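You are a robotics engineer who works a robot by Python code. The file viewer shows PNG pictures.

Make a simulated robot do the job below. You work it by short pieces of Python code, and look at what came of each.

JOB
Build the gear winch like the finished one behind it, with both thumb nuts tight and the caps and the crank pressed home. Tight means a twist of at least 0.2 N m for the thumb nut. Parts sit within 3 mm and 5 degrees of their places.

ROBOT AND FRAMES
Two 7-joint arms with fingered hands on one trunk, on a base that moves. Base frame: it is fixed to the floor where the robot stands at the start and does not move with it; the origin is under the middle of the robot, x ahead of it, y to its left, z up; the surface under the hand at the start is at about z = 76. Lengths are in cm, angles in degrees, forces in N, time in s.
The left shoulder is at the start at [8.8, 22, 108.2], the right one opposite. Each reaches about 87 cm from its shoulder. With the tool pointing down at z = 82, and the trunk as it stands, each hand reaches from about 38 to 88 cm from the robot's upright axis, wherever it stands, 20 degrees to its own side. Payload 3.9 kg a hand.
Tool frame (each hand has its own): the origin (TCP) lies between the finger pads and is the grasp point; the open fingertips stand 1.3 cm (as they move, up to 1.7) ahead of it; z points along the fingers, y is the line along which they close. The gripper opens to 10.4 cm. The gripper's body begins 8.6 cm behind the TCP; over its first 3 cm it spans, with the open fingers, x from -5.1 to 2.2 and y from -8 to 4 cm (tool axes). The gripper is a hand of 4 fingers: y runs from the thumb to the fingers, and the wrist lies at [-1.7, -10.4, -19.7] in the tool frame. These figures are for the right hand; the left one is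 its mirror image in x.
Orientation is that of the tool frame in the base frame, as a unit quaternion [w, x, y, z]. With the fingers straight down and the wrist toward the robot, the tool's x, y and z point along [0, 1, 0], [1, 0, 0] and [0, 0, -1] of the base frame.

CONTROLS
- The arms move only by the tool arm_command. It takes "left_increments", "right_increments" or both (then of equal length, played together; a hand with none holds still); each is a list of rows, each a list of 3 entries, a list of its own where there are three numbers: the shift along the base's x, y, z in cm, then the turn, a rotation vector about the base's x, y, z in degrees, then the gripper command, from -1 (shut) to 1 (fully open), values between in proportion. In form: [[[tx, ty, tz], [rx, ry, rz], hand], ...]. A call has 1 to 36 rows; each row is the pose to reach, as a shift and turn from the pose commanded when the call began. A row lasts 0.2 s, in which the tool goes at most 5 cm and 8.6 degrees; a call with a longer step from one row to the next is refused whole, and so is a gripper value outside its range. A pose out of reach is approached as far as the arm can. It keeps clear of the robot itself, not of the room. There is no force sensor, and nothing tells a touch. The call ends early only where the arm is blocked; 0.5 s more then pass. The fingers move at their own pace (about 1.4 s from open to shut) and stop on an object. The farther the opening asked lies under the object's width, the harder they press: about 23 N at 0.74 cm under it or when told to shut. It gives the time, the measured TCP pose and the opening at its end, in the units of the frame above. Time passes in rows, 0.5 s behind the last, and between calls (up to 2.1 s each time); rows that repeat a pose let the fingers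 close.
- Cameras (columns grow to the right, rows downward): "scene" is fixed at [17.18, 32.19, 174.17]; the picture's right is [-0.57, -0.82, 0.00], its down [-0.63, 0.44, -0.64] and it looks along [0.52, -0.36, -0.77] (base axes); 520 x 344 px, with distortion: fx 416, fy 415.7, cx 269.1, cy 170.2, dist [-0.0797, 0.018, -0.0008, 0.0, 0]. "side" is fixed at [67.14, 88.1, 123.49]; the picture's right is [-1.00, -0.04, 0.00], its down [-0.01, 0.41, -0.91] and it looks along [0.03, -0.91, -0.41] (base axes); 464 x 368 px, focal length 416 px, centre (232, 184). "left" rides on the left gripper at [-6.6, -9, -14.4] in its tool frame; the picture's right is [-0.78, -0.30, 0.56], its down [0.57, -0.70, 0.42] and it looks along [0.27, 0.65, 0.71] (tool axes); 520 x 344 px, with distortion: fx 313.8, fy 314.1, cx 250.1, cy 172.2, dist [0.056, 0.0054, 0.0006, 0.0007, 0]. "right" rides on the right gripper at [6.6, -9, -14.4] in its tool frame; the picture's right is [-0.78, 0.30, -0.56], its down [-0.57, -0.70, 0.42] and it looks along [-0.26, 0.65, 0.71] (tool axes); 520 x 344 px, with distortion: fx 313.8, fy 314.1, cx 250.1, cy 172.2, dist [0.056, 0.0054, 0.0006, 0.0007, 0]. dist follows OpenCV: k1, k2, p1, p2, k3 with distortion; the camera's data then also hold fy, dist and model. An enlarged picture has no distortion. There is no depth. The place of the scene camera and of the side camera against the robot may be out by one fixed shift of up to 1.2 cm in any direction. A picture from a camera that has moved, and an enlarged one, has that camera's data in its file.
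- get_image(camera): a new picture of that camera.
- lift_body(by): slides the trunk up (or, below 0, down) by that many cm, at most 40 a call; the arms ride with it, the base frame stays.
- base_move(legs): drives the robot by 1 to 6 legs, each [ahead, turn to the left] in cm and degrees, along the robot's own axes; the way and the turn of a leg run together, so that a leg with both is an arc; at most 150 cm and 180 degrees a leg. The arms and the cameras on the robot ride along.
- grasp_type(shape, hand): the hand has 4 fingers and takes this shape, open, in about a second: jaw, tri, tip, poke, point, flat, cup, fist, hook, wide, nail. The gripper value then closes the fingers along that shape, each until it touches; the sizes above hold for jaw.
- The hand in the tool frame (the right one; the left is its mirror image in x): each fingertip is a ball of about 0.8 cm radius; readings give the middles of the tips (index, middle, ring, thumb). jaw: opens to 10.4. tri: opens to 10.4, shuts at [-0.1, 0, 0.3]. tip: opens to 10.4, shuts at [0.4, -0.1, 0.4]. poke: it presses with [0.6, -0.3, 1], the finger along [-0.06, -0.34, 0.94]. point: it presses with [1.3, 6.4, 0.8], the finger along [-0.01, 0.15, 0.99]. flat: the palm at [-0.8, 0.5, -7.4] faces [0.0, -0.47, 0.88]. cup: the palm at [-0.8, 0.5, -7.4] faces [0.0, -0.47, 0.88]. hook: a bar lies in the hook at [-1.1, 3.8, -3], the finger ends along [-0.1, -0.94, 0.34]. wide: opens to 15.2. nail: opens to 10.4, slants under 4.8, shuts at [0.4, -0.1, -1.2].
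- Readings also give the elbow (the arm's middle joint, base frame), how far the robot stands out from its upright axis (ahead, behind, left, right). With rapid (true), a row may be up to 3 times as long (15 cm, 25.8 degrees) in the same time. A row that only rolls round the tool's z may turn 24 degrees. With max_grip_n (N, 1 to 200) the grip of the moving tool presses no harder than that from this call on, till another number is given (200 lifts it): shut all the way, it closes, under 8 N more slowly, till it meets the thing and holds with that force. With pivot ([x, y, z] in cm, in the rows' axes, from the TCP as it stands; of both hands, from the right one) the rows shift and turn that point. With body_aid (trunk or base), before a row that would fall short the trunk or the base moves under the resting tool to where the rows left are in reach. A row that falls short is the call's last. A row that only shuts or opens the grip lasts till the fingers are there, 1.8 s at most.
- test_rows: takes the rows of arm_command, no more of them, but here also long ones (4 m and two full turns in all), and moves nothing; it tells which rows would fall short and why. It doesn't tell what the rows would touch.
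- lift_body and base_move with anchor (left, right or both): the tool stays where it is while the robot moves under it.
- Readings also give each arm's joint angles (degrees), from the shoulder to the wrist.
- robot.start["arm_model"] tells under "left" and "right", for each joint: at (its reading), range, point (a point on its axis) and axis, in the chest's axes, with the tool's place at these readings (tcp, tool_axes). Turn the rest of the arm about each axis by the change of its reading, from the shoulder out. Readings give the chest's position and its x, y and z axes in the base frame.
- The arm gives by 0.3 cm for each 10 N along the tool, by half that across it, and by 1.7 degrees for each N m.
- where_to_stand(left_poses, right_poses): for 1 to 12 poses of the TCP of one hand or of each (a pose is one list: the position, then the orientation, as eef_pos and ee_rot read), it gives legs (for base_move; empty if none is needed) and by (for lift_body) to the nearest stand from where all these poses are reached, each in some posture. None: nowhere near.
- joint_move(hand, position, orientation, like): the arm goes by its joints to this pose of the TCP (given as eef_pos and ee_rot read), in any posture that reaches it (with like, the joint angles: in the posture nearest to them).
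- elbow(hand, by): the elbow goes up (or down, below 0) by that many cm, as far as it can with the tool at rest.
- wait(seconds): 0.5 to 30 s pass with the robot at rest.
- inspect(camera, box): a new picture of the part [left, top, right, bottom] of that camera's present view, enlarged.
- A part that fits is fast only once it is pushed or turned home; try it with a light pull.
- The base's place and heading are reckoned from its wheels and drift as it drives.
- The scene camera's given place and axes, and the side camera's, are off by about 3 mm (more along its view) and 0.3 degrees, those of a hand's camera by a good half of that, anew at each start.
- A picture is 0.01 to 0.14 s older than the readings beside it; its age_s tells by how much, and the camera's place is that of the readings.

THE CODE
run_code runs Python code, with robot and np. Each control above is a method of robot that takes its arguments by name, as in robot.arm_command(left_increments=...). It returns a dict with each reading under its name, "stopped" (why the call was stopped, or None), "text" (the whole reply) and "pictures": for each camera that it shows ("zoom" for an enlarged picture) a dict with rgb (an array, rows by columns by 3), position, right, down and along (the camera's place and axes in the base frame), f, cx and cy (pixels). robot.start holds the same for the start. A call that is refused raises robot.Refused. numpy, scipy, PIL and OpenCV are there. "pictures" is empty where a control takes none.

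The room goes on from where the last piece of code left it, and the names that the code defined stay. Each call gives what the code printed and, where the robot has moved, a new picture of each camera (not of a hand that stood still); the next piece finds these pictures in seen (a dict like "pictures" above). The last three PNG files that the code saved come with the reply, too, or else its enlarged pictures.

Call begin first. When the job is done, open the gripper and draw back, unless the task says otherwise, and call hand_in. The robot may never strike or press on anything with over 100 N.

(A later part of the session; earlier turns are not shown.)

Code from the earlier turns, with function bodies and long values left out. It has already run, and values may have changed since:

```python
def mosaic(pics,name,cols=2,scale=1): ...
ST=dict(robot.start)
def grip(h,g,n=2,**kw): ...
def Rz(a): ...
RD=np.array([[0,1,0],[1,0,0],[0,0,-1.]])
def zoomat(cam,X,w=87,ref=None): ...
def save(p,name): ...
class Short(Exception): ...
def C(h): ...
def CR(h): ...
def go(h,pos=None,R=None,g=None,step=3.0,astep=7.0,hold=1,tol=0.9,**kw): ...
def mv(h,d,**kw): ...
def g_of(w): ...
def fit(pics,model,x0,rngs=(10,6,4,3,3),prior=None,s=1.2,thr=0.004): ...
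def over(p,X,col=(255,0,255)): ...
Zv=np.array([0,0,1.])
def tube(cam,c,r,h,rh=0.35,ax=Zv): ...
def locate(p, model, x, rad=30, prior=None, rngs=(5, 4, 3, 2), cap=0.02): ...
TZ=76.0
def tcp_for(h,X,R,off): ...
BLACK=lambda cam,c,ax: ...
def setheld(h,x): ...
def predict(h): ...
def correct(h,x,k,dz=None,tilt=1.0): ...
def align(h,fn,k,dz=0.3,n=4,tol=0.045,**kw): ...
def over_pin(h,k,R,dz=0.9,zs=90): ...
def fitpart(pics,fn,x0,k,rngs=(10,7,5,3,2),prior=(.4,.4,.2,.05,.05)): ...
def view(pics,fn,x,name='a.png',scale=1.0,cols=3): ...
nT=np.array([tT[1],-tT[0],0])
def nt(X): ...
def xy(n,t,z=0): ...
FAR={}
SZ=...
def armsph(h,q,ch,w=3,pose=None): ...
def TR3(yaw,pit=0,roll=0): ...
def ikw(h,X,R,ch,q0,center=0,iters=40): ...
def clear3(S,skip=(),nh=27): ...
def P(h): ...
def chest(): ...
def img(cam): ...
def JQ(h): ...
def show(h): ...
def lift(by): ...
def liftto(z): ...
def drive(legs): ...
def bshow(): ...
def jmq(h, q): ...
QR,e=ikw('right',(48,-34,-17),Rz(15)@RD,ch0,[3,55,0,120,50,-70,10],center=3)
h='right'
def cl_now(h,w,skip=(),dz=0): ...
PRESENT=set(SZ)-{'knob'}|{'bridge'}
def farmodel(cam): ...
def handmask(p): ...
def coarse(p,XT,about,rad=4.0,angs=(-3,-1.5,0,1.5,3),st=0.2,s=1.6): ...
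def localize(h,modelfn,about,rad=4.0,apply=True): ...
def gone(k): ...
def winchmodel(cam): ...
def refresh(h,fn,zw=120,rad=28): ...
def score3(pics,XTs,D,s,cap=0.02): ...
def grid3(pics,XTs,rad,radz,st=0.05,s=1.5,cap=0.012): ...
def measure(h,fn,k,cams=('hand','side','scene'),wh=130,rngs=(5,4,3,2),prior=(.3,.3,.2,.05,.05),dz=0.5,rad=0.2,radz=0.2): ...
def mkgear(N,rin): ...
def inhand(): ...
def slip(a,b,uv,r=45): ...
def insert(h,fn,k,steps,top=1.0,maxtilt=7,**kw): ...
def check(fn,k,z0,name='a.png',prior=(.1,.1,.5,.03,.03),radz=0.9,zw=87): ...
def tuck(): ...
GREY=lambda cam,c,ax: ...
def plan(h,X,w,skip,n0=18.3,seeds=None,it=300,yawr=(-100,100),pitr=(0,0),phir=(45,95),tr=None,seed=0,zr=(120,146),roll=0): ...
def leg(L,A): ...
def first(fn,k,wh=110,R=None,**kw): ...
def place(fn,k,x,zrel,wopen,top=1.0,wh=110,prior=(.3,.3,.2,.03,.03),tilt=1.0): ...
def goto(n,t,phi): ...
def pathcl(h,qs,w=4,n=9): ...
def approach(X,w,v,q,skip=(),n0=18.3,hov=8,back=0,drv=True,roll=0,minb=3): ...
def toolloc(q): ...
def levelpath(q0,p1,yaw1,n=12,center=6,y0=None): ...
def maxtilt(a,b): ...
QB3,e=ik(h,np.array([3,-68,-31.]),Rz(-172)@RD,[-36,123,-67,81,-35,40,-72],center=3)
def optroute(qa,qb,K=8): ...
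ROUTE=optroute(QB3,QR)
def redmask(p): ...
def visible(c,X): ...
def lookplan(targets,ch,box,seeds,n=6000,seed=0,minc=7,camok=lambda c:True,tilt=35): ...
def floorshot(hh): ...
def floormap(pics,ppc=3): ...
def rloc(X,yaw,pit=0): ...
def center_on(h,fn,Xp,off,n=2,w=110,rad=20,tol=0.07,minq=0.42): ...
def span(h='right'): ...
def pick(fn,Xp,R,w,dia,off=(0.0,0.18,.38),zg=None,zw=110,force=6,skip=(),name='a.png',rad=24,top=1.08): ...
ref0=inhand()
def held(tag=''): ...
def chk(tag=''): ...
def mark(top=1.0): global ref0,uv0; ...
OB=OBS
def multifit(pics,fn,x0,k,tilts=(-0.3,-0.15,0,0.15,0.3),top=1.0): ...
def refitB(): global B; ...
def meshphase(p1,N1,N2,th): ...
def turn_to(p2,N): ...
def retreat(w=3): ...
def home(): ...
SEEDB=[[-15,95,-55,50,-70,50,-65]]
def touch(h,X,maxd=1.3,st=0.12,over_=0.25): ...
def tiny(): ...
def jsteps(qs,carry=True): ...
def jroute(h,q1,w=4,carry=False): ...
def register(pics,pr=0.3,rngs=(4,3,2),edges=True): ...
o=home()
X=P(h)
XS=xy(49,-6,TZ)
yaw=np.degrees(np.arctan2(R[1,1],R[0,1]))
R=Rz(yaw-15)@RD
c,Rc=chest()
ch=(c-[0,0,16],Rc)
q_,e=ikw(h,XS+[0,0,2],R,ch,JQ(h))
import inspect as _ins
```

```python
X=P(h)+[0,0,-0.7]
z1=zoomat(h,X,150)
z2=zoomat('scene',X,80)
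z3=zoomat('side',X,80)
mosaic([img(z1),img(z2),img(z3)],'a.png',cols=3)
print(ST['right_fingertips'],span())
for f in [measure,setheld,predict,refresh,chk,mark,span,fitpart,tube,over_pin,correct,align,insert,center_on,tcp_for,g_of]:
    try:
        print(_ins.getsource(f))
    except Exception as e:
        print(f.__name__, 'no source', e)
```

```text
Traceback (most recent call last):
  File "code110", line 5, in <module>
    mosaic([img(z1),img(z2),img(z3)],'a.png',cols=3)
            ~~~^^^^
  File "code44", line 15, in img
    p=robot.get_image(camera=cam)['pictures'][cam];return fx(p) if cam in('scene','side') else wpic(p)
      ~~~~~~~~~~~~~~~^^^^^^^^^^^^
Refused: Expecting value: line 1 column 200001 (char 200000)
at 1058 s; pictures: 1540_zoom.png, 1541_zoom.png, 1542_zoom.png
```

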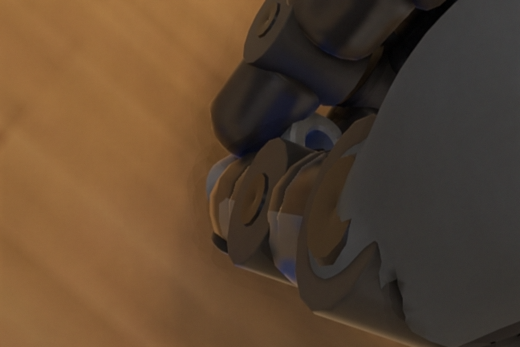

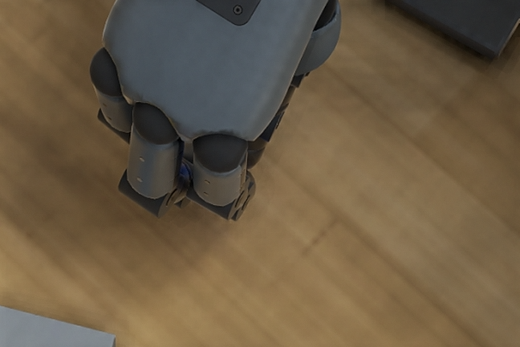

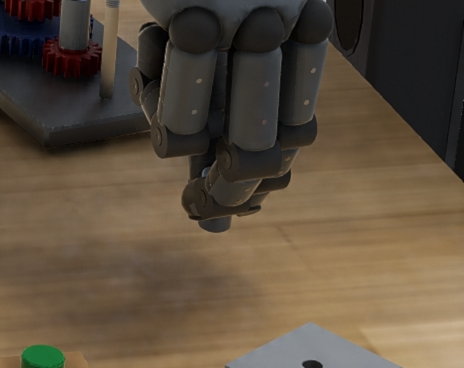

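```python
print(ST['right_fingertips'],span())
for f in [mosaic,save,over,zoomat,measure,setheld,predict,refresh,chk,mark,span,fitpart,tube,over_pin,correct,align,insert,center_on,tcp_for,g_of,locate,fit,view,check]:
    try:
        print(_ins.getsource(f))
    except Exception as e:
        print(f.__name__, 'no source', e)
tiny()
```

```text
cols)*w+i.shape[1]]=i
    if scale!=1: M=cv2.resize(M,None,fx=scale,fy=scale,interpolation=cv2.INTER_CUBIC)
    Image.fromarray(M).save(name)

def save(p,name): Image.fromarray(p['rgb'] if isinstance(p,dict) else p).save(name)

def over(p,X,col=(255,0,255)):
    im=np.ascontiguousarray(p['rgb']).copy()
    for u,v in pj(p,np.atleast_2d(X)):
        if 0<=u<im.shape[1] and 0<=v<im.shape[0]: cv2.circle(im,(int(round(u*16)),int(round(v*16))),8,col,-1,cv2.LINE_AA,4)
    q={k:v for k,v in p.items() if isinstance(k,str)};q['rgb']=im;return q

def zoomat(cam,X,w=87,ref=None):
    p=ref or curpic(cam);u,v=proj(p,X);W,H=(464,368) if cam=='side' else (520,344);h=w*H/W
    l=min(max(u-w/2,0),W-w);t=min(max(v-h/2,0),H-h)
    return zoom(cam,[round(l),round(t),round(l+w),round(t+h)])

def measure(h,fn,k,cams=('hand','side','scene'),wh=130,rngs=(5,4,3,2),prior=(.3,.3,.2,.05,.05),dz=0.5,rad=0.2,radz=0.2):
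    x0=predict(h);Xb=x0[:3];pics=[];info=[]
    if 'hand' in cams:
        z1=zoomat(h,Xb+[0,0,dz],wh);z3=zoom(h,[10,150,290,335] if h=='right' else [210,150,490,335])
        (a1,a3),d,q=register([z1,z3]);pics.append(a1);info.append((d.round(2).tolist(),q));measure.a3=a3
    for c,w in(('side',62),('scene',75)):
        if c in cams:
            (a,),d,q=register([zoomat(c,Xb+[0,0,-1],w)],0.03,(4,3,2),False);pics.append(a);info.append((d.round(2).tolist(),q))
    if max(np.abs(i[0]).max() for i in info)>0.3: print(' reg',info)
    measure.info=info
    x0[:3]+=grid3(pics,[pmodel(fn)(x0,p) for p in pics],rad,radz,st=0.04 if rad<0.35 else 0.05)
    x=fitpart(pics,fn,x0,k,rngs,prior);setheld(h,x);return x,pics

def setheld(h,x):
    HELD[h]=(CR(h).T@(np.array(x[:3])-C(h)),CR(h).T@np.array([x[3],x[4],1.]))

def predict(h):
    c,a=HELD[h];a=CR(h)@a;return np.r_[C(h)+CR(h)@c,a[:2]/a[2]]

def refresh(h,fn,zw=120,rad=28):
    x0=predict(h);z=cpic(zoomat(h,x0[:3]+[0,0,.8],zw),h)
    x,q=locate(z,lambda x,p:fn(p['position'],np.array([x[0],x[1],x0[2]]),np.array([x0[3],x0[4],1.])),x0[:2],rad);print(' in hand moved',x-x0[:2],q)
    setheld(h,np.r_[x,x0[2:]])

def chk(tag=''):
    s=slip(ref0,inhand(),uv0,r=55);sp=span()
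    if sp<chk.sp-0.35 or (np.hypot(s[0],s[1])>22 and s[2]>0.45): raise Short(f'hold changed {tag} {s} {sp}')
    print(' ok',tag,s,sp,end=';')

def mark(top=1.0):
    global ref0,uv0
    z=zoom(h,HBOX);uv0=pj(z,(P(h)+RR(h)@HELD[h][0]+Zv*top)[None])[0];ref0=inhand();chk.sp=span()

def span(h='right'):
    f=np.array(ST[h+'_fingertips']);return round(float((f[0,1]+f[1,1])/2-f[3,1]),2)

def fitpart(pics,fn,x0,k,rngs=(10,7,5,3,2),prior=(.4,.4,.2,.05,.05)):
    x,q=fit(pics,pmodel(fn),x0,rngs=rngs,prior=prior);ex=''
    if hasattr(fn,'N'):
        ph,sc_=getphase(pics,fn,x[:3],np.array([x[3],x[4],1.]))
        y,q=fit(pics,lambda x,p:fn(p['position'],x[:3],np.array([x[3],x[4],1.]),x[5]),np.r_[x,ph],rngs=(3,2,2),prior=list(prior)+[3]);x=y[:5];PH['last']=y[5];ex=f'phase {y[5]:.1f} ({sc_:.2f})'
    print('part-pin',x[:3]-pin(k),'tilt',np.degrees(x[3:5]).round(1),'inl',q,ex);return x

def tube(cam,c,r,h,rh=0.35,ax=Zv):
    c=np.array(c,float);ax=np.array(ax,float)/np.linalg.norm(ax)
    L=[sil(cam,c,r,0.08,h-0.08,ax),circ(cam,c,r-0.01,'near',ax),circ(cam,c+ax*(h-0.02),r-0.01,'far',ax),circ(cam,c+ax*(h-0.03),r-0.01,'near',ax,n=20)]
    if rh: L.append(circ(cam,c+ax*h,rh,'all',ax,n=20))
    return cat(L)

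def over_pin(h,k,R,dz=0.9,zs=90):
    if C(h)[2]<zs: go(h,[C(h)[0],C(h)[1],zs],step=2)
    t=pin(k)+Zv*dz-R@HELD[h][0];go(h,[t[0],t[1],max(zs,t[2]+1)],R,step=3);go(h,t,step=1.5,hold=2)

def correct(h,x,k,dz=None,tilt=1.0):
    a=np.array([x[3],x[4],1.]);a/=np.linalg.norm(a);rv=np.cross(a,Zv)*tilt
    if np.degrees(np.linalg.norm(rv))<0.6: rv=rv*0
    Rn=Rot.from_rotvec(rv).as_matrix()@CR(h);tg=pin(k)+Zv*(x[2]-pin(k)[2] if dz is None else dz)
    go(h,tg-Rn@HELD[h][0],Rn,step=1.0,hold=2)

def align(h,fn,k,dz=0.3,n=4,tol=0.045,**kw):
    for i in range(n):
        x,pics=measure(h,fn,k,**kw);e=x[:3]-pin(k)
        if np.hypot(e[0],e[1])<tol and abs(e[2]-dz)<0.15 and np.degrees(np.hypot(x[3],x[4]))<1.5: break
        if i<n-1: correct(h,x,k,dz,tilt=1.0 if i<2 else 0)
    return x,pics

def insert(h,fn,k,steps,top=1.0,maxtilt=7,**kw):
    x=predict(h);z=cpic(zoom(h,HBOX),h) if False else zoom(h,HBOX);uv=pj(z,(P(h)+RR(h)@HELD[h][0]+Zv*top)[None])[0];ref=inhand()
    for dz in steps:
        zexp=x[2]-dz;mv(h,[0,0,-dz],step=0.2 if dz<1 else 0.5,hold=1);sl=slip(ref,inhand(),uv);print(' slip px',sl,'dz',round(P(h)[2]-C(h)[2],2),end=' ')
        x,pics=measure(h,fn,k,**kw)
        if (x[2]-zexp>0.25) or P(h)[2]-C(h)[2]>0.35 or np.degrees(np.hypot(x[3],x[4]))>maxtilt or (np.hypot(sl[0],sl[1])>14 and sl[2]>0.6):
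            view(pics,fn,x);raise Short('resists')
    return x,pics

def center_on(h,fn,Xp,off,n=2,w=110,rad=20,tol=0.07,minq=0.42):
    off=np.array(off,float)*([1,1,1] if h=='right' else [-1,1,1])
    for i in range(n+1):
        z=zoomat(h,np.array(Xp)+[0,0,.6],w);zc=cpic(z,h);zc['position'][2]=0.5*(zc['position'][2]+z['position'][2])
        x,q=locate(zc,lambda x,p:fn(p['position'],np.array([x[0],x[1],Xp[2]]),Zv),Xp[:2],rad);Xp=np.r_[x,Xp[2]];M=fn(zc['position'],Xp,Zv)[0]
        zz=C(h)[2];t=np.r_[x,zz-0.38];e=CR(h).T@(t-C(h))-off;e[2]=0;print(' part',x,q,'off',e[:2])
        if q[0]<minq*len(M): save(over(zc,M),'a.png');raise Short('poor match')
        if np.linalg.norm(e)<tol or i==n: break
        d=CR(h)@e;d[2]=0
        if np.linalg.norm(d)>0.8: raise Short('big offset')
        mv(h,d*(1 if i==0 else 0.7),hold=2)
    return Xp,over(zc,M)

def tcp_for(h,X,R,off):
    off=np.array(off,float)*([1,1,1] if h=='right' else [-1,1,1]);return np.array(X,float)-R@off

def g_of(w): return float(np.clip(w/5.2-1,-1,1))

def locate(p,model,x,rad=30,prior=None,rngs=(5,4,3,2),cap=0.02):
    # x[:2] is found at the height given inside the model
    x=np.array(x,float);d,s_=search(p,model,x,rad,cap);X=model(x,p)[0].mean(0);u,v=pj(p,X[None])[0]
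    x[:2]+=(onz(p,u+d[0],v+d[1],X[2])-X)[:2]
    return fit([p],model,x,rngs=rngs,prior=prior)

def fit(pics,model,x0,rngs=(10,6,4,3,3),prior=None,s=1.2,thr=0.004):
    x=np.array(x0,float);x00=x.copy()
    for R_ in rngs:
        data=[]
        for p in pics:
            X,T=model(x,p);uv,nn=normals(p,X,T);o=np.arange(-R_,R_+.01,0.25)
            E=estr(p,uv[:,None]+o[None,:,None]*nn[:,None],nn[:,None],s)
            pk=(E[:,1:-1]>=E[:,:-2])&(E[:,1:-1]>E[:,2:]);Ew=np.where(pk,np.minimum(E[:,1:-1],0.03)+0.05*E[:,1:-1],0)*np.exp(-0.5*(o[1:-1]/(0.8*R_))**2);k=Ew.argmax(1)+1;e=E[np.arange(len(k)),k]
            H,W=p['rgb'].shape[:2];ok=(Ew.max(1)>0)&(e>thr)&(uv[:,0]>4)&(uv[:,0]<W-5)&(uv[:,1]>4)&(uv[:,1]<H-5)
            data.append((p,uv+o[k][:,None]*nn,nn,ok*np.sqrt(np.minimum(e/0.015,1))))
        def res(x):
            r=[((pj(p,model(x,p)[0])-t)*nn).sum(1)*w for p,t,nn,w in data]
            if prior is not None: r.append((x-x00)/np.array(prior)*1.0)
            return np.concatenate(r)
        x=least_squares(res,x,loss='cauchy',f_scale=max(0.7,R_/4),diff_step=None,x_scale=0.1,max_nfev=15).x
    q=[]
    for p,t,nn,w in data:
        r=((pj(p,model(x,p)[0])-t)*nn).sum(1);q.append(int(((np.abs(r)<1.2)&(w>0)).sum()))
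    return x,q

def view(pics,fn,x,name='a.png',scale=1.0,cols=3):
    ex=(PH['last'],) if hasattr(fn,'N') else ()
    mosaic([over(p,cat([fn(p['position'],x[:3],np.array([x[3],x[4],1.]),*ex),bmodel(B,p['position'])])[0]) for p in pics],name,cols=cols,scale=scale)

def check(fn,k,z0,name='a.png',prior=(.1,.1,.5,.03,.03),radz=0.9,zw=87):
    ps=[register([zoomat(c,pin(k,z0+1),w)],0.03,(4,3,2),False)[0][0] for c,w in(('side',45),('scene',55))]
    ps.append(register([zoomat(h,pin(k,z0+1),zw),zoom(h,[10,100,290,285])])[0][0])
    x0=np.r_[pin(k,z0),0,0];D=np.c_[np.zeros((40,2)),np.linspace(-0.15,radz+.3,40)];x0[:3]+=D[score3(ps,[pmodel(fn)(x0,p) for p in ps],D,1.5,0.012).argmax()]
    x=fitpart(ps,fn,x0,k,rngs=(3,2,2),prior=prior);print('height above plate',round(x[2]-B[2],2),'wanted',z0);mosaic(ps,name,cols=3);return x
at 1058 s; pictures: t.png
```

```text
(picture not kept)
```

```python
mv(h,[0,0,-1.2],step=0.6,hold=2)
x0=predict(h);print(x0,P(h),span())
z3=zoomat('side',P(h)+[0,0,-1],40)
z2=zoomat('scene',P(h)+[0,0,-0.5],50)
z1=zoomat(h,P(h)+[0,0,-0.7],110)
mosaic([z3,z2,z1],'a.png',cols=3)
G0=(z1,z2,z3)
```

```text
[49.3   3.34 76.7  -0.01  0.02] [49.18  3.37 78.34] 1.38
at 1059 s; pictures: scene, right, side, a.png
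```

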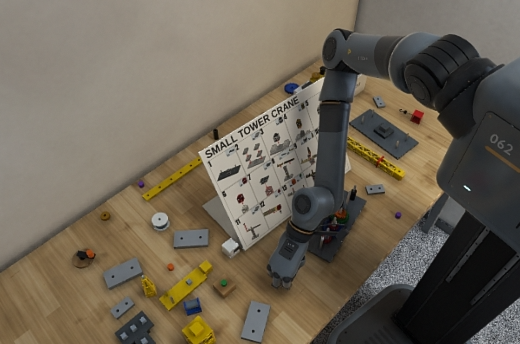

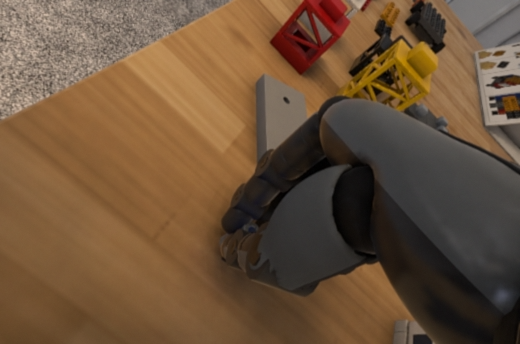

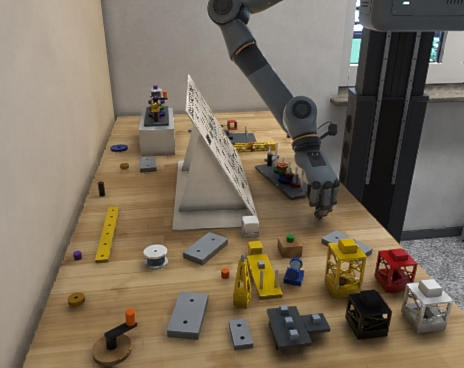

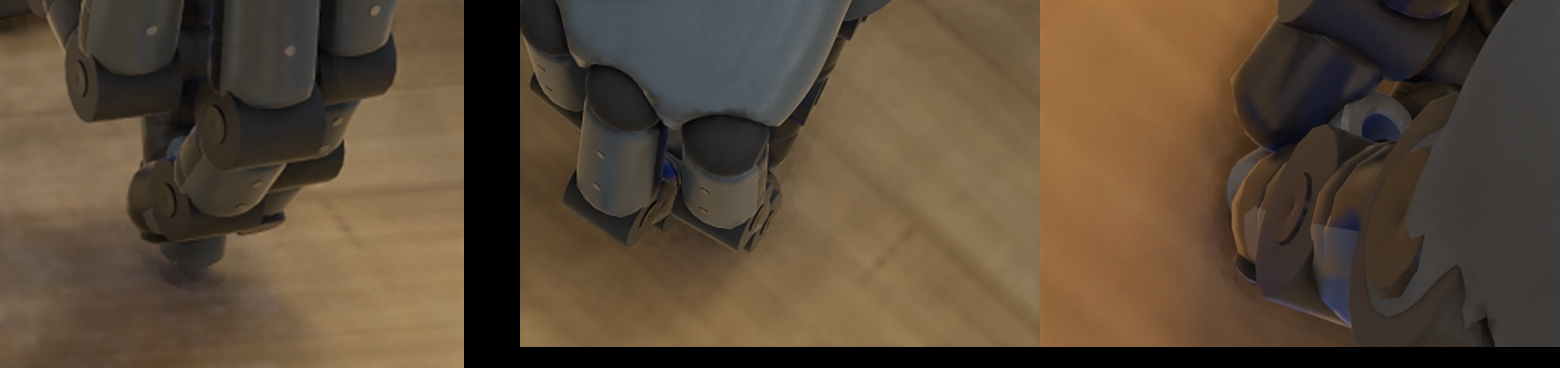

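```python
Xv=P(h)+[0,0,-1];ims=[]
for d in (0.15,0.13):
    mv(h,[0,0,-d],hold=2);print(P(h),C(h),span());ims.append(zoomat('side',Xv,40))
ims.append(zoomat(h,P(h)+[0,0,-0.7],110))
mosaic(ims,'a.png',cols=3)
```

```text
[49.36  3.23 78.25] [49.26  3.24 78.25] 1.38
[49.27  3.03 78.15] [49.26  3.24 78.12] 1.38
at 1060 s; pictures: scene, side, a.png
```

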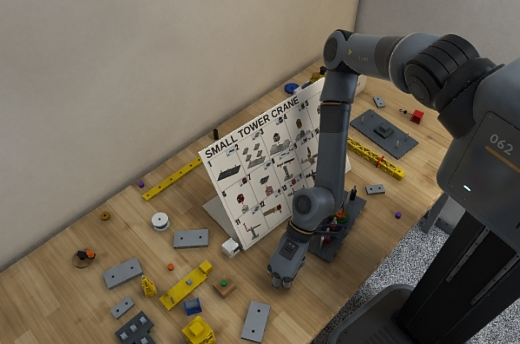

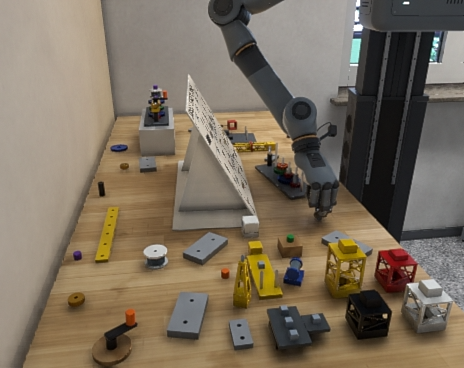

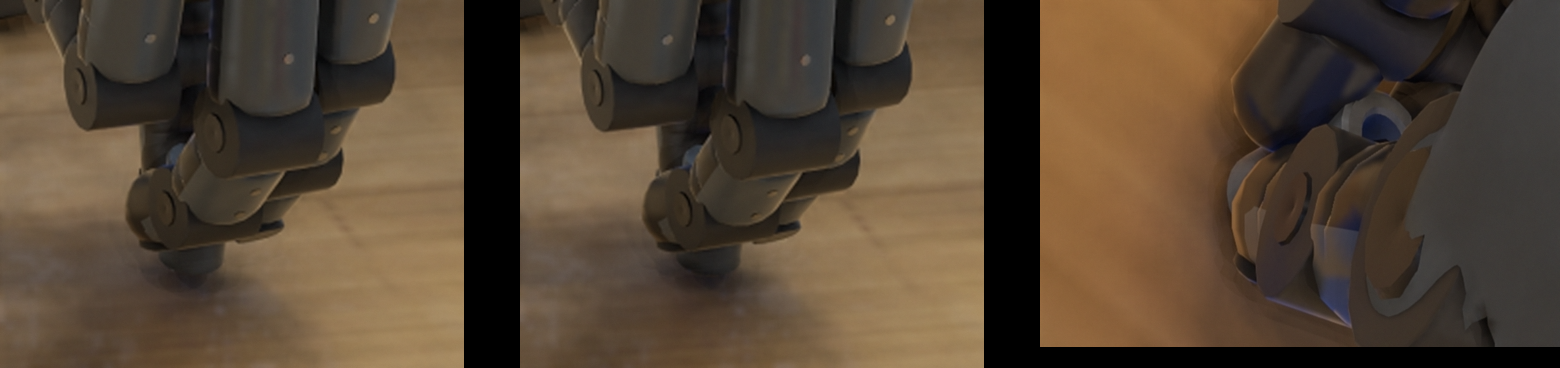

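```python
mv(h,[0,0,-0.13],hold=2);print(P(h),C(h),span());ims=[zoomat('side',Xv,40)]
for w in (0.45,0.9,1.4,2.0,2.8):
    grip(h,g_of(w),1);print(w,span(),ST['right_fingertips'])
    if w in(0.9,2.8): ims.append(zoomat('side',Xv,40))
ims.append(zoomat(h,P(h)+[0,0,-0.7],110))
mosaic(ims,'a.png',cols=2)
```

```text
[49.28  3.11 77.92] [49.26  3.24 77.99] 1.38
0.45 1.8 [[0.8, 0.81, 0.34], [-1.0, 0.84, 0.29], [-3.06, -0.62, -6.04], [0.02, -0.98, 0.33]]
0.9 2.35 [[0.83, 1.14, 0.27], [-1.11, 1.02, 0.31], [-3.02, -0.74, -5.59], [0.04, -1.27, 0.16]]
1.4 2.93 [[0.79, 1.42, 0.27], [-1.14, 1.52, 0.42], [-3.04, -0.67, -5.44], [-0.05, -1.46, 0.31]]
2.0 3.59 [[0.86, 1.84, 0.28], [-1.09, 1.8, 0.45], [-3.04, -0.67, -5.44], [-0.07, -1.77, 0.31]]
2.8 4.51 [[0.87, 2.24, 0.28], [-1.04, 2.2, 0.4], [-3.04, -0.67, -5.44], [0.04, -2.29, 0.29]]
at 1065 s; pictures: scene, right, side, a.png
```

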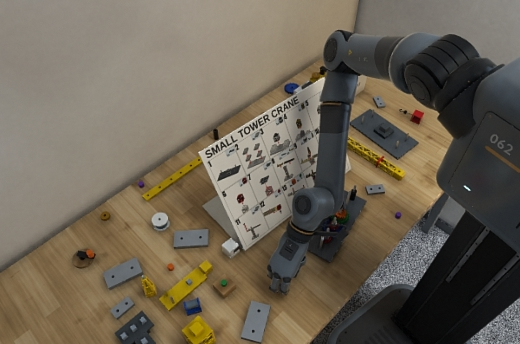

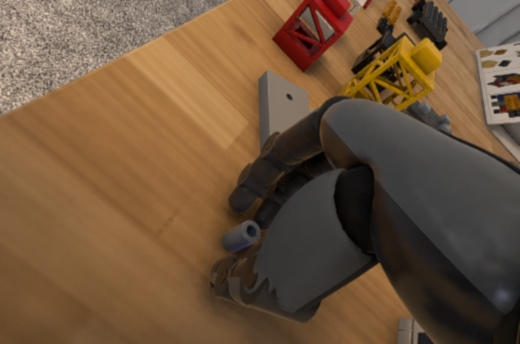

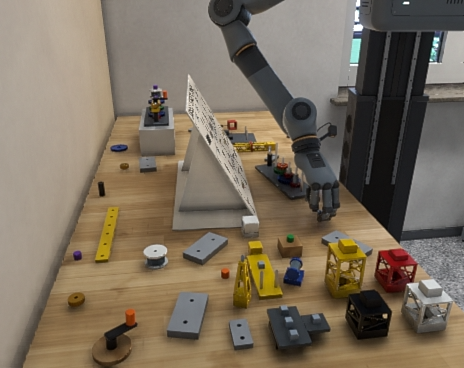

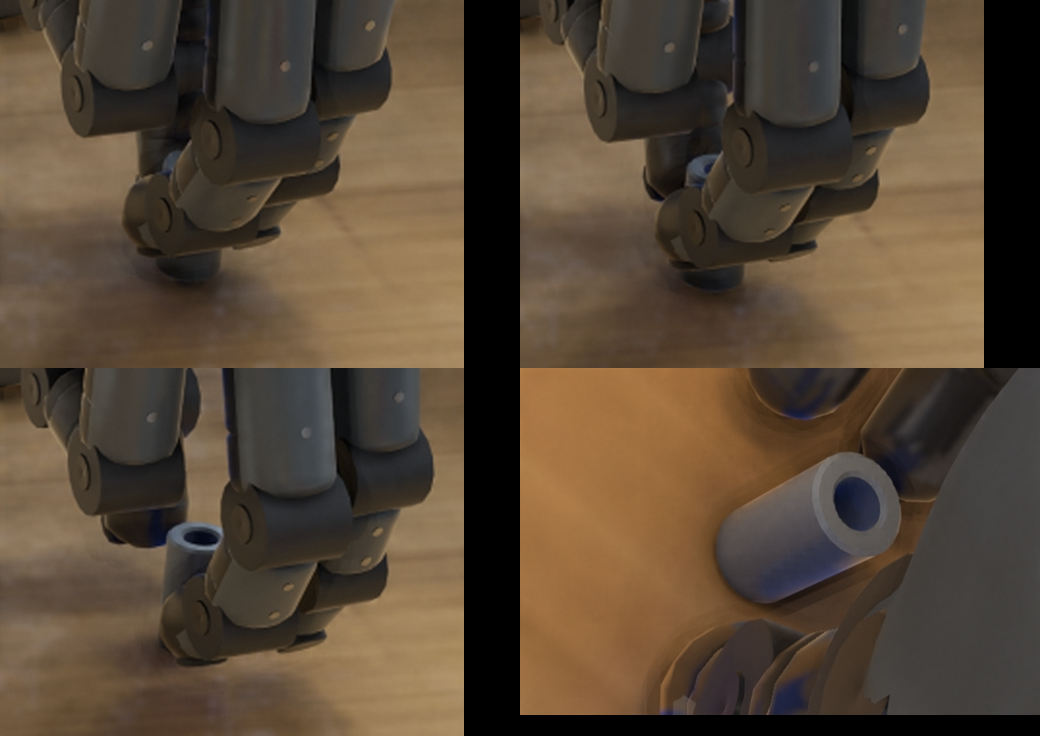

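```python
mv(h,[0,0,6],step=1.0)
z=zoomat(h,XS+[0,0,1],110);x,q=locate(z,lambda x,p:GREY(p['position'],np.array([x[0],x[1],TZ]),Zv),XS[:2],30);print(x,q);G2=np.r_[x,TZ]
save(over(z,GREY(z['position'],G2,Zv)[0]),'a.png')
print(np.round(ROUTE,0),QR,QB3,PRESENT,FAR)
```

```text
[49.41  3.43] [76]
[[-26. 134. -71.  95. -41.  43. -60.]
 [-24. 138. -68. 103. -27.  57. -36.]
 [-21. 138. -63. 110. -10.  62. -11.]
 [-19. 138. -56. 117.   7.  55.  13.]
 [-17. 137. -46. 126.  25.  38.  29.]
 [-15. 130. -35. 133.  40.  14.  37.]
 [-14. 115. -24. 135.  51. -10.  37.]
 [-12.  97. -13. 135.  57. -34.  32.]
 [ -9.  80.   0. 134.  62. -57.  26.]
 [ -5.  64.  15. 134.  65. -80.  18.]] [ -4.55  63.62  15.19 133.89  64.72 -79.93  18.39] [-25.72 134.25 -70.7   94.95 -40.7   43.14 -60.2 ] {'drum', 'capL', 'nutL', 'blueB', 'black2', 'nutB', 'bridge'} {'blueB': array([109.2 , -41.16,  76.  ]), 'nutB': array([102.82, -24.6 ,  76.  ]), 'grey2': array([106.27, -19.64,  76.  ]), 'red2': array([ 99.34, -14.62,  76.  ]), 'black2': array([103.61,  -6.48,  76.  ]), 'white2': array([98.2 , -7.15, 76.  ]), 'orange': array([91.69,  3.64, 76.  ]), 'brA': array([98.01,  2.99, 76.  ]), 'brB': array([94.47, 21.69, 76.  ]), 'red1': array([84.99, 15.6 , 76.  ]), 'capL': array([99.3, 21.7, 76. ]), 'drum': array([83.87, 22.26, 76.  ]), 'nutL': array([94.63, 34.54, 76.  ]), 'grey1': array([85.93, 34.83, 76.  ]), 'knob': array([83.36, 41.69, 76.  ])}
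at 1066 s; pictures: scene, right, side, a.png
```

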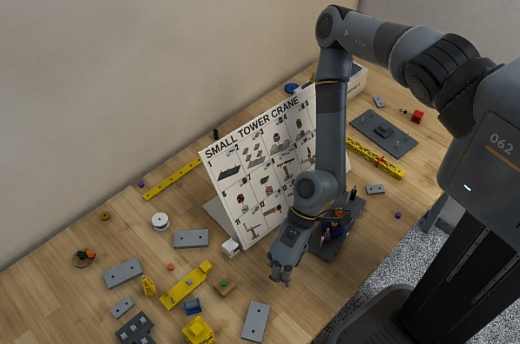

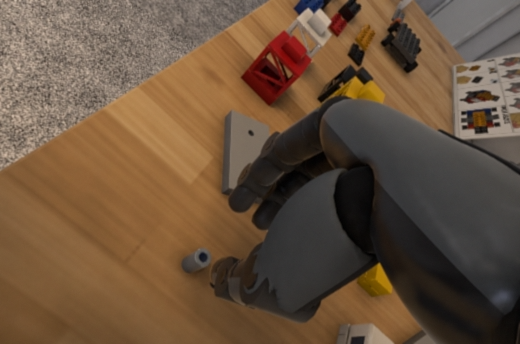

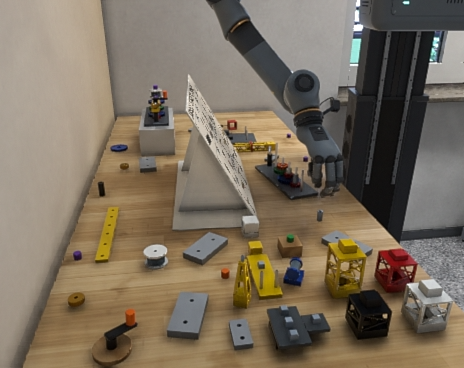

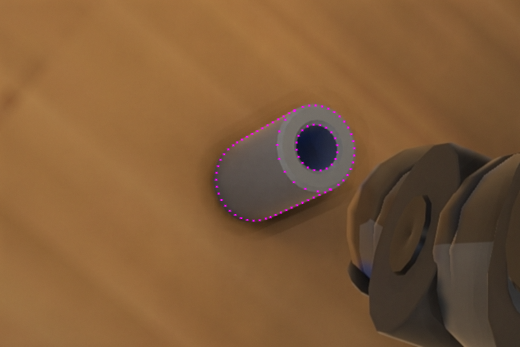

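```python
bshow();show(h);print(chest()[0])
print(SZ, OB.keys())
import time;t0=time.time()
for nm,w,zz in(('black2',3.0,78.3),('nutB',4.4,77.4),('drum',6,77.9),('capL',3,77.4),('nutL',4.4,77.4)):
    X=FAR[nm].copy();X[2]=zz
    print(nm,nt(X),plan(h,X,w,(nm,),seeds=SEEDB,it=220,phir=(60,95)),time.time()-t0)
tiny()
```

```text
base nt [ 17.98 -34.58] phi 81.7 chest z 132.0
right [49.18  3.09 84.06] nt [48.89 -6.13] open 2.91 J [-22, 78, -45, 124, -19, -27, 76]
[ 23.85 -30.31 132.  ]
{'blueB': (2.85, 1.1), 'nutB': (1.4, 1.4), 'grey2': (0.65, 2.3), 'red2': (1.35, 1.1), 'black2': (0.8, 3.55), 'white2': (0.65, 1.15), 'orange': (1.65, 1.1), 'red1': (1.35, 1.1), 'capL': (0.8, 1.4), 'drum': (2.2, 2.6), 'nutL': (1.4, 1.4), 'grey1': (0.65, 2.3), 'knob': (0.8, 5.2)} dict_keys(['board', 'box', 'plate', 'blueB', 'nutB', 'black2', 'capL', 'drum', 'nutL', 'knob', 'bridge', 'peak', 'mastY', 'mastR', 'mastK', 'mastW', 'cab', 'blk', 'winch', 'crank', 'board2'])
black2 [100.59 -25.67] [(np.float64(6.0), array([-22.6,  83.7, 120.6, -60.3,   0. ]), array([-17.,  97., -59.,  51., -70.,  45., -78.]), (1.7, 5.9, 'bridge', 7.1))] 1.1331713199615479
nutB [ 96.43 -43.33] [(np.float64(7.2), array([-36.7,  80.1, 123.8, -70.5,   0. ]), array([ -5.,  95., -72.,  54., -74.,  47., -65.]), (3.9, 2.1, 'plate', 7.1))] 2.1411709785461426
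drum [86.55  6.24] [(np.float64(8.1), array([  23.3,   64.2,  130.9, -100. ,    0. ]), array([ -5.,  82., -50.,  55., -95.,  66., -41.]), (8.4, 5.3, 'board', 11.8))] 2.8016529083251953
capL [101.61   2.81] [(np.float64(2.5), array([ -1.8,  82.4, 120.3, -60.7,   0. ]), array([  2.,  91., -61.,  42., -84.,  57., -75.]), (0.7, 1.8, 'bridge', 7.5))] 4.243777513504028
nutL [99.41 16.3 ] [(np.float64(8.1), array([ 10.2,  83.4, 120.1, -52.3,   0. ]), array([-15.,  95., -41.,  55., -93.,  54., -72.]), (2.3, 7.1, 'knob', 8.8))] 5.345533132553101
at 1066 s; pictures: t.png
```

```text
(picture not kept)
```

```python
go(h,[C(h)[0],C(h)[1],96]);liftto(140);show(h)
print(pathcl(h,[JQ(h),ROUTE[6],QR],4,5),pathcl(h,[JQ(h),QB3],4,9))
X=FAR['black2'].copy();X[2]=78.3
res=plan(h,X,3.0,('black2',),seeds=SEEDB,it=500,phir=(78,90),tr=(-30,-20));print(res)
tiny()
```

```text
right [ 49.53   3.2  104.12] nt [49.26 -6.09] open 2.92 J [-33, 119, -27, 139, -33, -24, 122]
(20.5, np.float64(103.72545127514095), np.float64(31.3819132263599)) (-0.7, np.float64(96.28996800958922), np.float64(31.3819132263599))
[(np.float64(6.0), array([-25. ,  85.7, 121.2, -60.4,   0. ]), array([-16.,  96., -61.,  49., -69.,  46., -77.]), (1.7, 5.9, 'bridge', 7.1))]
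at 1069 s; pictures: scene, right, left, side, t.png
```

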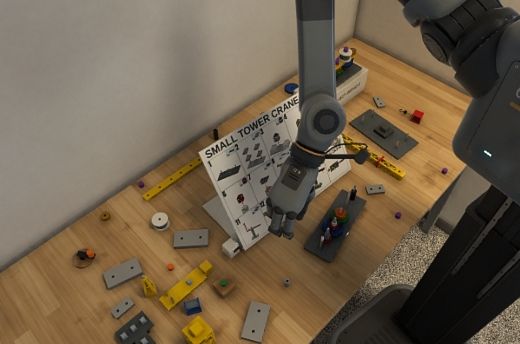

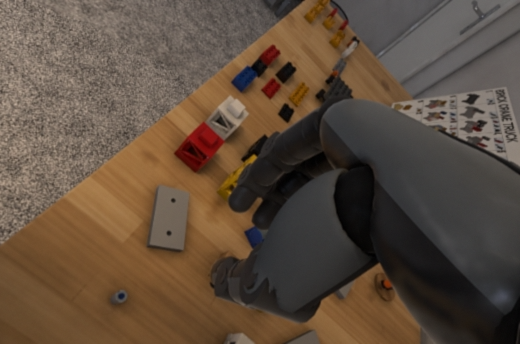

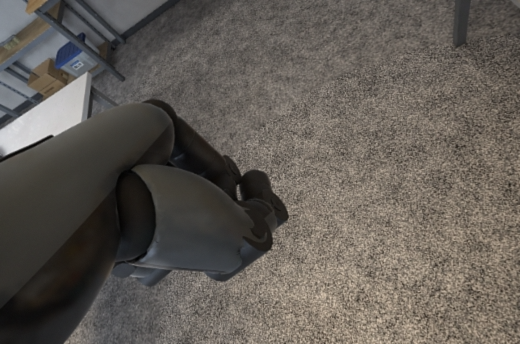

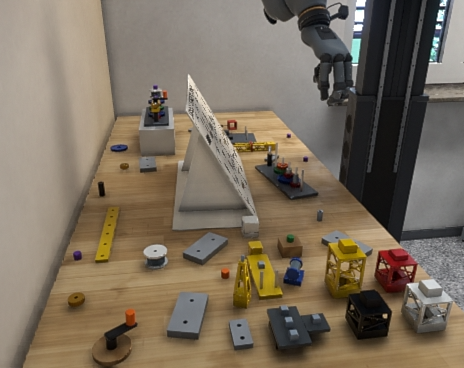

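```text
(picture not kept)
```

```python
jmq(h,ROUTE[6]);show(h)
s_,v,q,_=res[0]
o=approach(X,3.0,v,q,skip=('black2',),back=1.0)
save(o,'a.png')
```

```text
right [ 52.87  13.63 109.02] nt [54.48  3.54] open 2.92 J [-16, 116, -22, 135, 50, -9, 38]
base nt [ 17.89 -24.82] phi 86.0 chest z 140.1
top [-30. 127. -65.  87. -53.  31. -71.] 0.0
right [ 95.31  -7.92 114.02] nt [ 92.17 -25.54] open 3.11 J [-27, 127, -67, 87, -55, 32, -71]
 loc [-0.11 -0.1   1.04] ratio 1.07 [81]
Traceback (most recent call last):
  File "code118", line 3, in <module>
    o=approach(X,3.0,v,q,skip=('black2',),back=1.0)
  File "code60", line 33, in approach
    grip(h,g_of(w),1);jroute(h,q1);show(h);localize(h,farmodel,X,rad=4);bshow();go(h,Xh,R);show(h)
                                           ~~~~~~~~^^^^^^^^^^^^^^^^^^^^
  File "code46", line 31, in localize
    if ratio<1.12: save(o,'a.png');raise Short('unsure')
                                   ^^^^^^^^^^^^^^^^^^^^^
Short: unsure
at 1084 s; pictures: scene, right, left, side, a.png
```

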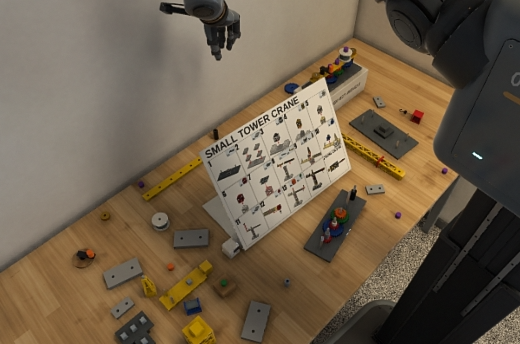

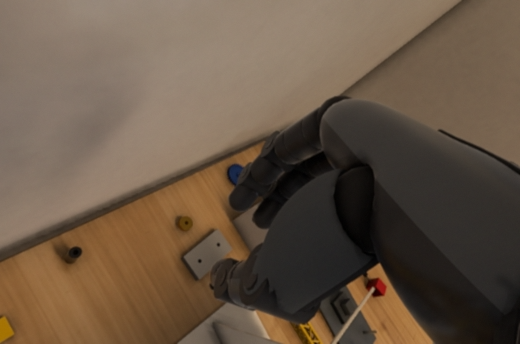

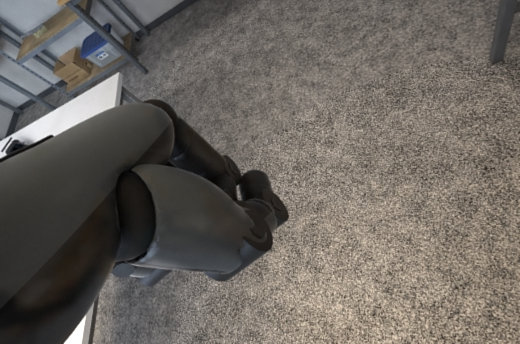

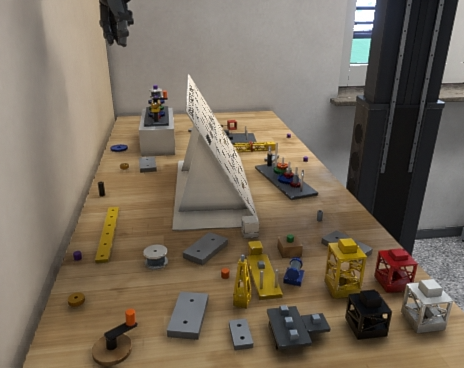

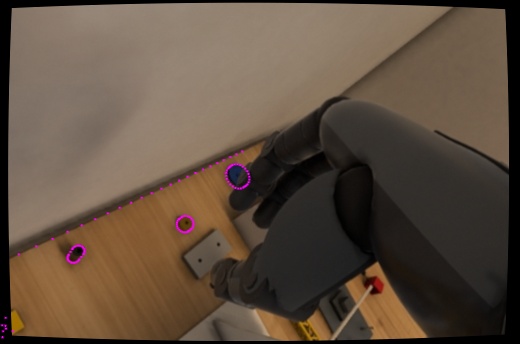

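```python
def approach2(X,w,v,skip=(),hov=8,back=0,roll=0,minb=3,loc=True):
    R=TR3(v[3],v[4],roll);dzc=chest()[0][2]-v[2];Xh=np.array(X,float)+[0,0,hov+dzc]-nT*back
    go(h,Xh,R);show(h)
    cs=[cl_now(h,w,skip,-d) for d in np.linspace(0,dzc,8)];print('descent',min(c[0] for c in cs),min(c[1] for c in cs),min(c[3] for c in cs))
    if min(c[3] for c in cs)<minb or min(c[0] for c in cs)<2.5 or min(c[1] for c in cs)<1.5: raise Short('tight')
    lift(-dzc);o=localize(h,farmodel,X,rad=1.5,apply=loc);go(h,np.array(X,float)+[0,0,hov]-nT*back,R,hold=2);show(h);return o
o=approach2(X,3.0,v,('black2',),back=1.0);save(o,'a.png');bshow()
```

```text
right [102.62  -6.58 113.36] nt [ 99.6  -25.59] open 3.11 J [-25, 114, -64, 64, -53, 41, -82]
descent 2.7 10.8 10.0
 loc [-0.1  -0.29  1.78] ratio 1.58 [32]
right [102.44  -6.55  86.36] nt [ 99.43 -25.53] open 3.11 J [-26, 114, -64, 66, -53, 39, -82]
base nt [ 18.12 -21.99] phi 84.1 chest z 121.3
at 1090 s; pictures: scene, right, left, side, a.png
```

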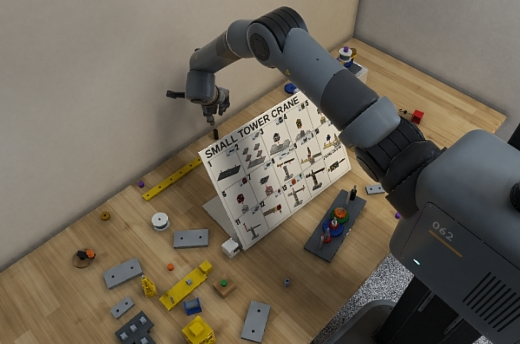

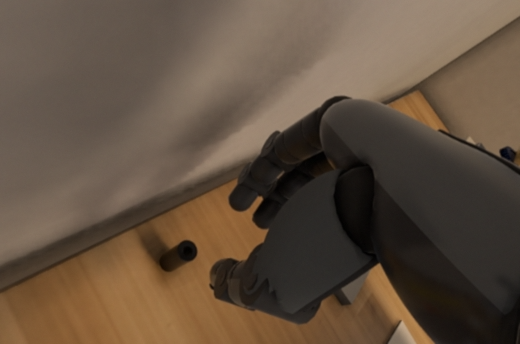

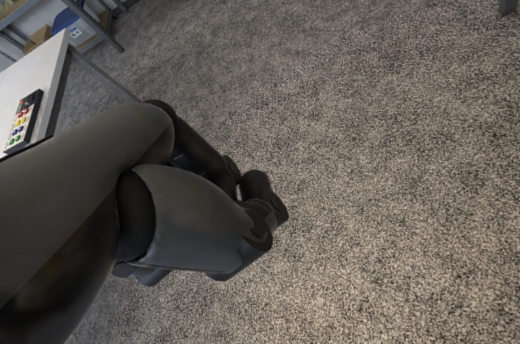

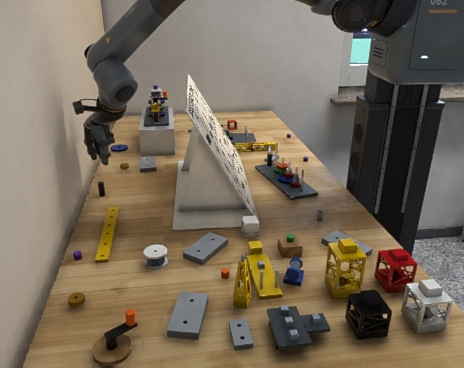

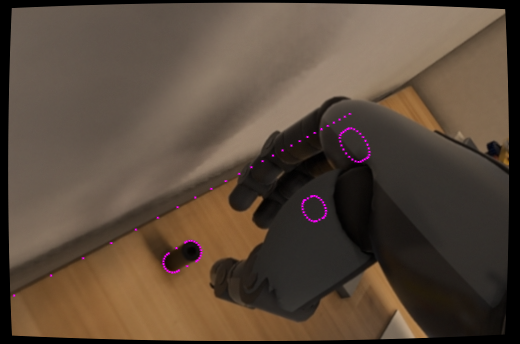

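```python
def w_of(sp): return float(np.interp(sp,[1.38,1.8,2.35,2.93,3.59,4.51,8.0],[0,0.45,0.9,1.4,2.0,2.8,5.95]))
def hover(fn,Xp,R,w,off=(0.0,0.18,.38),zg=None,zw=110,skip=(),rad=24,minq=0.4):
    Xp=np.array(Xp,float);t=tcp_for(h,np.r_[Xp[:2],zg-0.38],R,off)
    go(h,t+[0,0,4.5],R,g=g_of(w),step=1.5,hold=2)
    z=zoomat(h,Xp+[0,0,.8],zw);x,q=locate(z,lambda x,p:fn(p['position'],np.array([x[0],x[1],Xp[2]]),Zv),Xp[:2],40);print(' seen',x-Xp[:2],q)
    M=fn(z['position'],np.r_[x,Xp[2]],Zv)[0];o0=over(z,M)
    if np.linalg.norm(x-Xp[:2])>0.7 or q[0]<minq*len(M): save(o0,'a.png');raise Short('far off')
    Xp[:2]=x;t=tcp_for(h,np.r_[Xp[:2],zg-0.38],R,off)
    go(h,t+[0,0,2.2],R,step=1.2);print(' clear',cl_now(h,w,skip,-2.2));go(h,t,R,step=0.8,hold=2)
    Xp,o1=center_on(h,fn,Xp,off,w=zw,rad=rad,minq=minq);return Xp,[o0,o1]
def fixgrip(dia,under=0.28,force=7):
    grip(h,g_of(dia+0.3),1,max_grip_n=3.5);grip(h,-1,1,max_grip_n=3.5);s0=span();print(' contact',s0,ST['right_fingertips'])
    grip(h,g_of(w_of(s0+0.55)),1);s1=span();grip(h,g_of(w_of(s0-under)),2,max_grip_n=force);print(' spans',s0,s1,span(),ST['right_fingertips'])
Rb=TR3(v[3],v[4])
Xp,os_=hover(BLACK,FAR['black2'],Rb,3.0,zg=78.5,skip=('black2',),zw=130)
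mosaic(os_,'a.png',cols=2);print(P(h),Xp)
```

```text
seen [-0.13 -0.06] [67]
 clear (1.9, 5.8, 'bridge', 7.2)
 part [103.53  -6.92] [52] off [-0.21  0.33]
 part [103.52  -6.77] [49] off [ 0.08 -0.12]
 part [103.52  -6.71] [54] off [ 0.06 -0.09]
[103.26  -6.59  78.7 ] [103.52  -6.71  76.  ]
at 1094 s; pictures: scene, right, side, a.png
```

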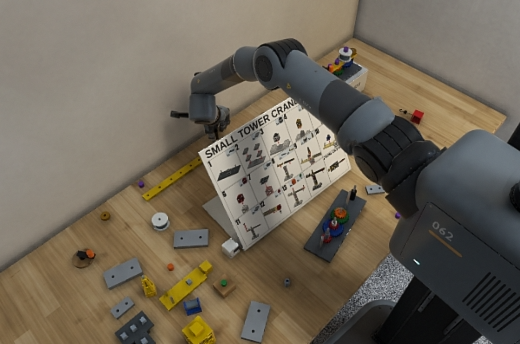

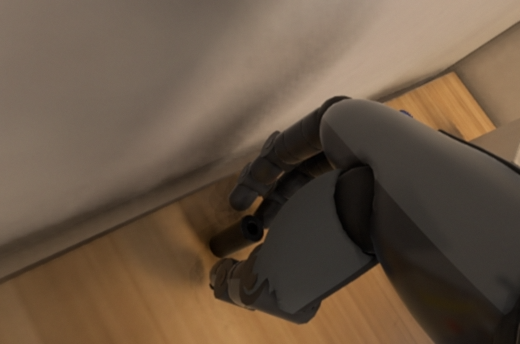

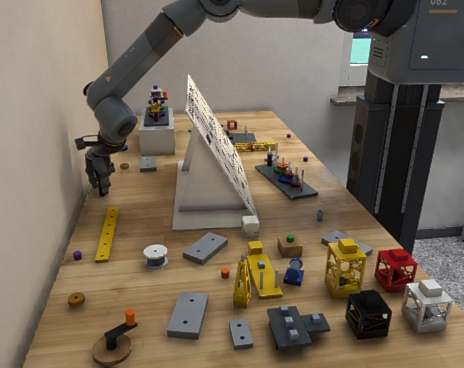

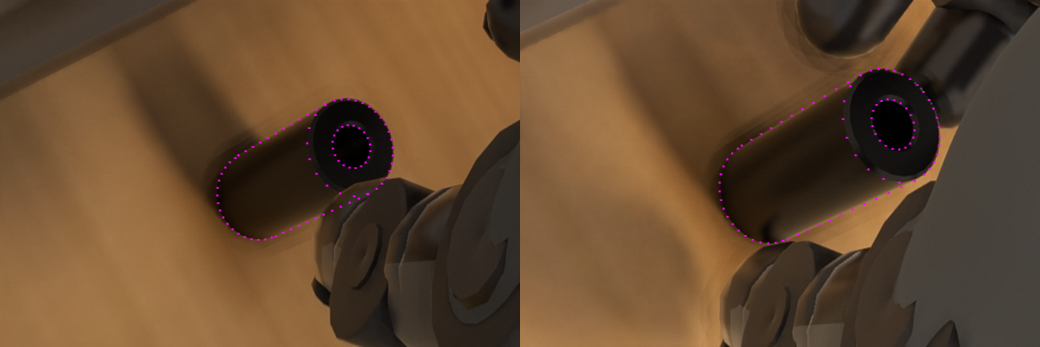

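```python
grip(h,g_of(1.9),1,max_grip_n=3.5);grip(h,-1,1,max_grip_n=3.5);s0=span();print(' contact',s0,ST['right_fingertips'])
za=zoomat(h,Xp+[0,0,1.5],130)
grip(h,g_of(w_of(s0+0.55)),1);s1=span();zb=zoomat(h,Xp+[0,0,1.5],130)
grip(h,g_of(w_of(s0-0.28)),3,max_grip_n=7);print(' spans',s0,s1,span(),ST['right_fingertips'])
zc=zoomat(h,Xp+[0,0,1.5],130);mosaic([za,zb,zc],'a.png',cols=3)
```

```text
contact 2.47 [[0.8, 1.35, 0.38], [-1.13, 0.83, 0.33], [-3.04, -0.67, -5.44], [0.08, -1.38, 0.29]]
 spans 2.47 3.06 2.6 [[0.71, 1.43, 0.48], [-1.02, 1.02, 0.18], [-2.99, -0.69, -6.11], [-0.02, -1.37, 0.2]]
at 1099 s; pictures: scene, right, side, a.png
```

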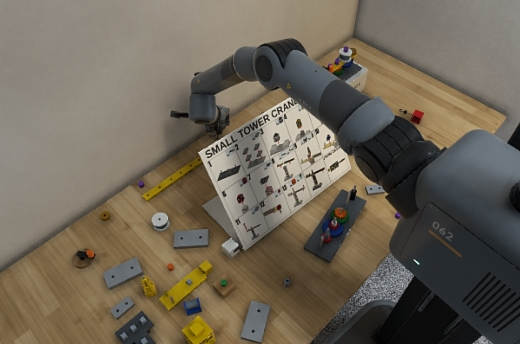

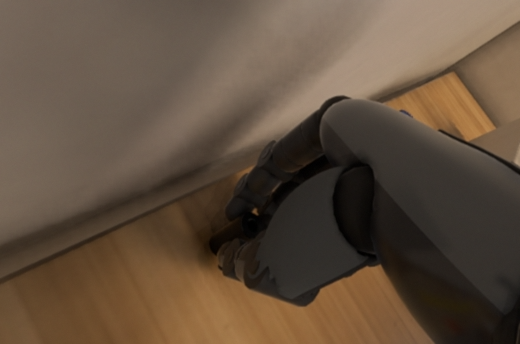

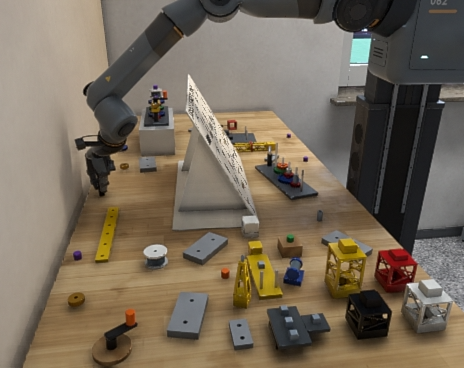

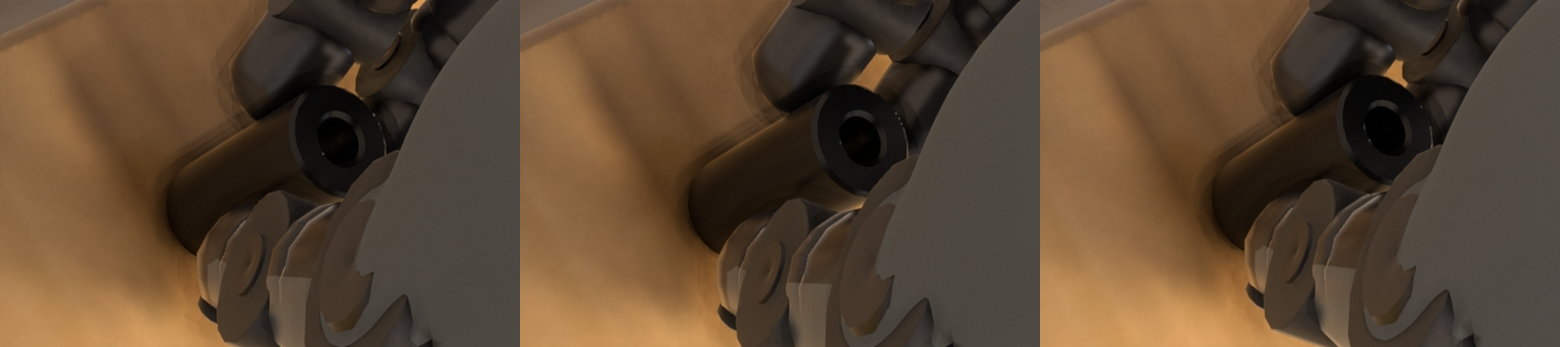

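```python
setheld(h,np.r_[Xp[:2],TZ,0,0]);refresh(h,BLACK)
mv(h,[0,0,2.4],step=0.8);print(span(),ST['right_fingertips'])
z2=zoomat(h,predict(h)[:3]+[0,0,1.5],130);o2=over(z2,BLACK(z2['position'],predict(h)[:3],Zv)[0])
mark(3.5);mosaic([o2,zoomat('side',P(h),45)],'a.png',cols=2)
```

```text
in hand moved [ 0.09 -0.13] [38]
2.47 [[0.82, 1.33, 0.55], [-1.05, 1.03, 0.39], [-2.97, -0.59, -6.09], [-0.09, -1.29, 0.23]]
at 1101 s; pictures: scene, right, side, a.png
```

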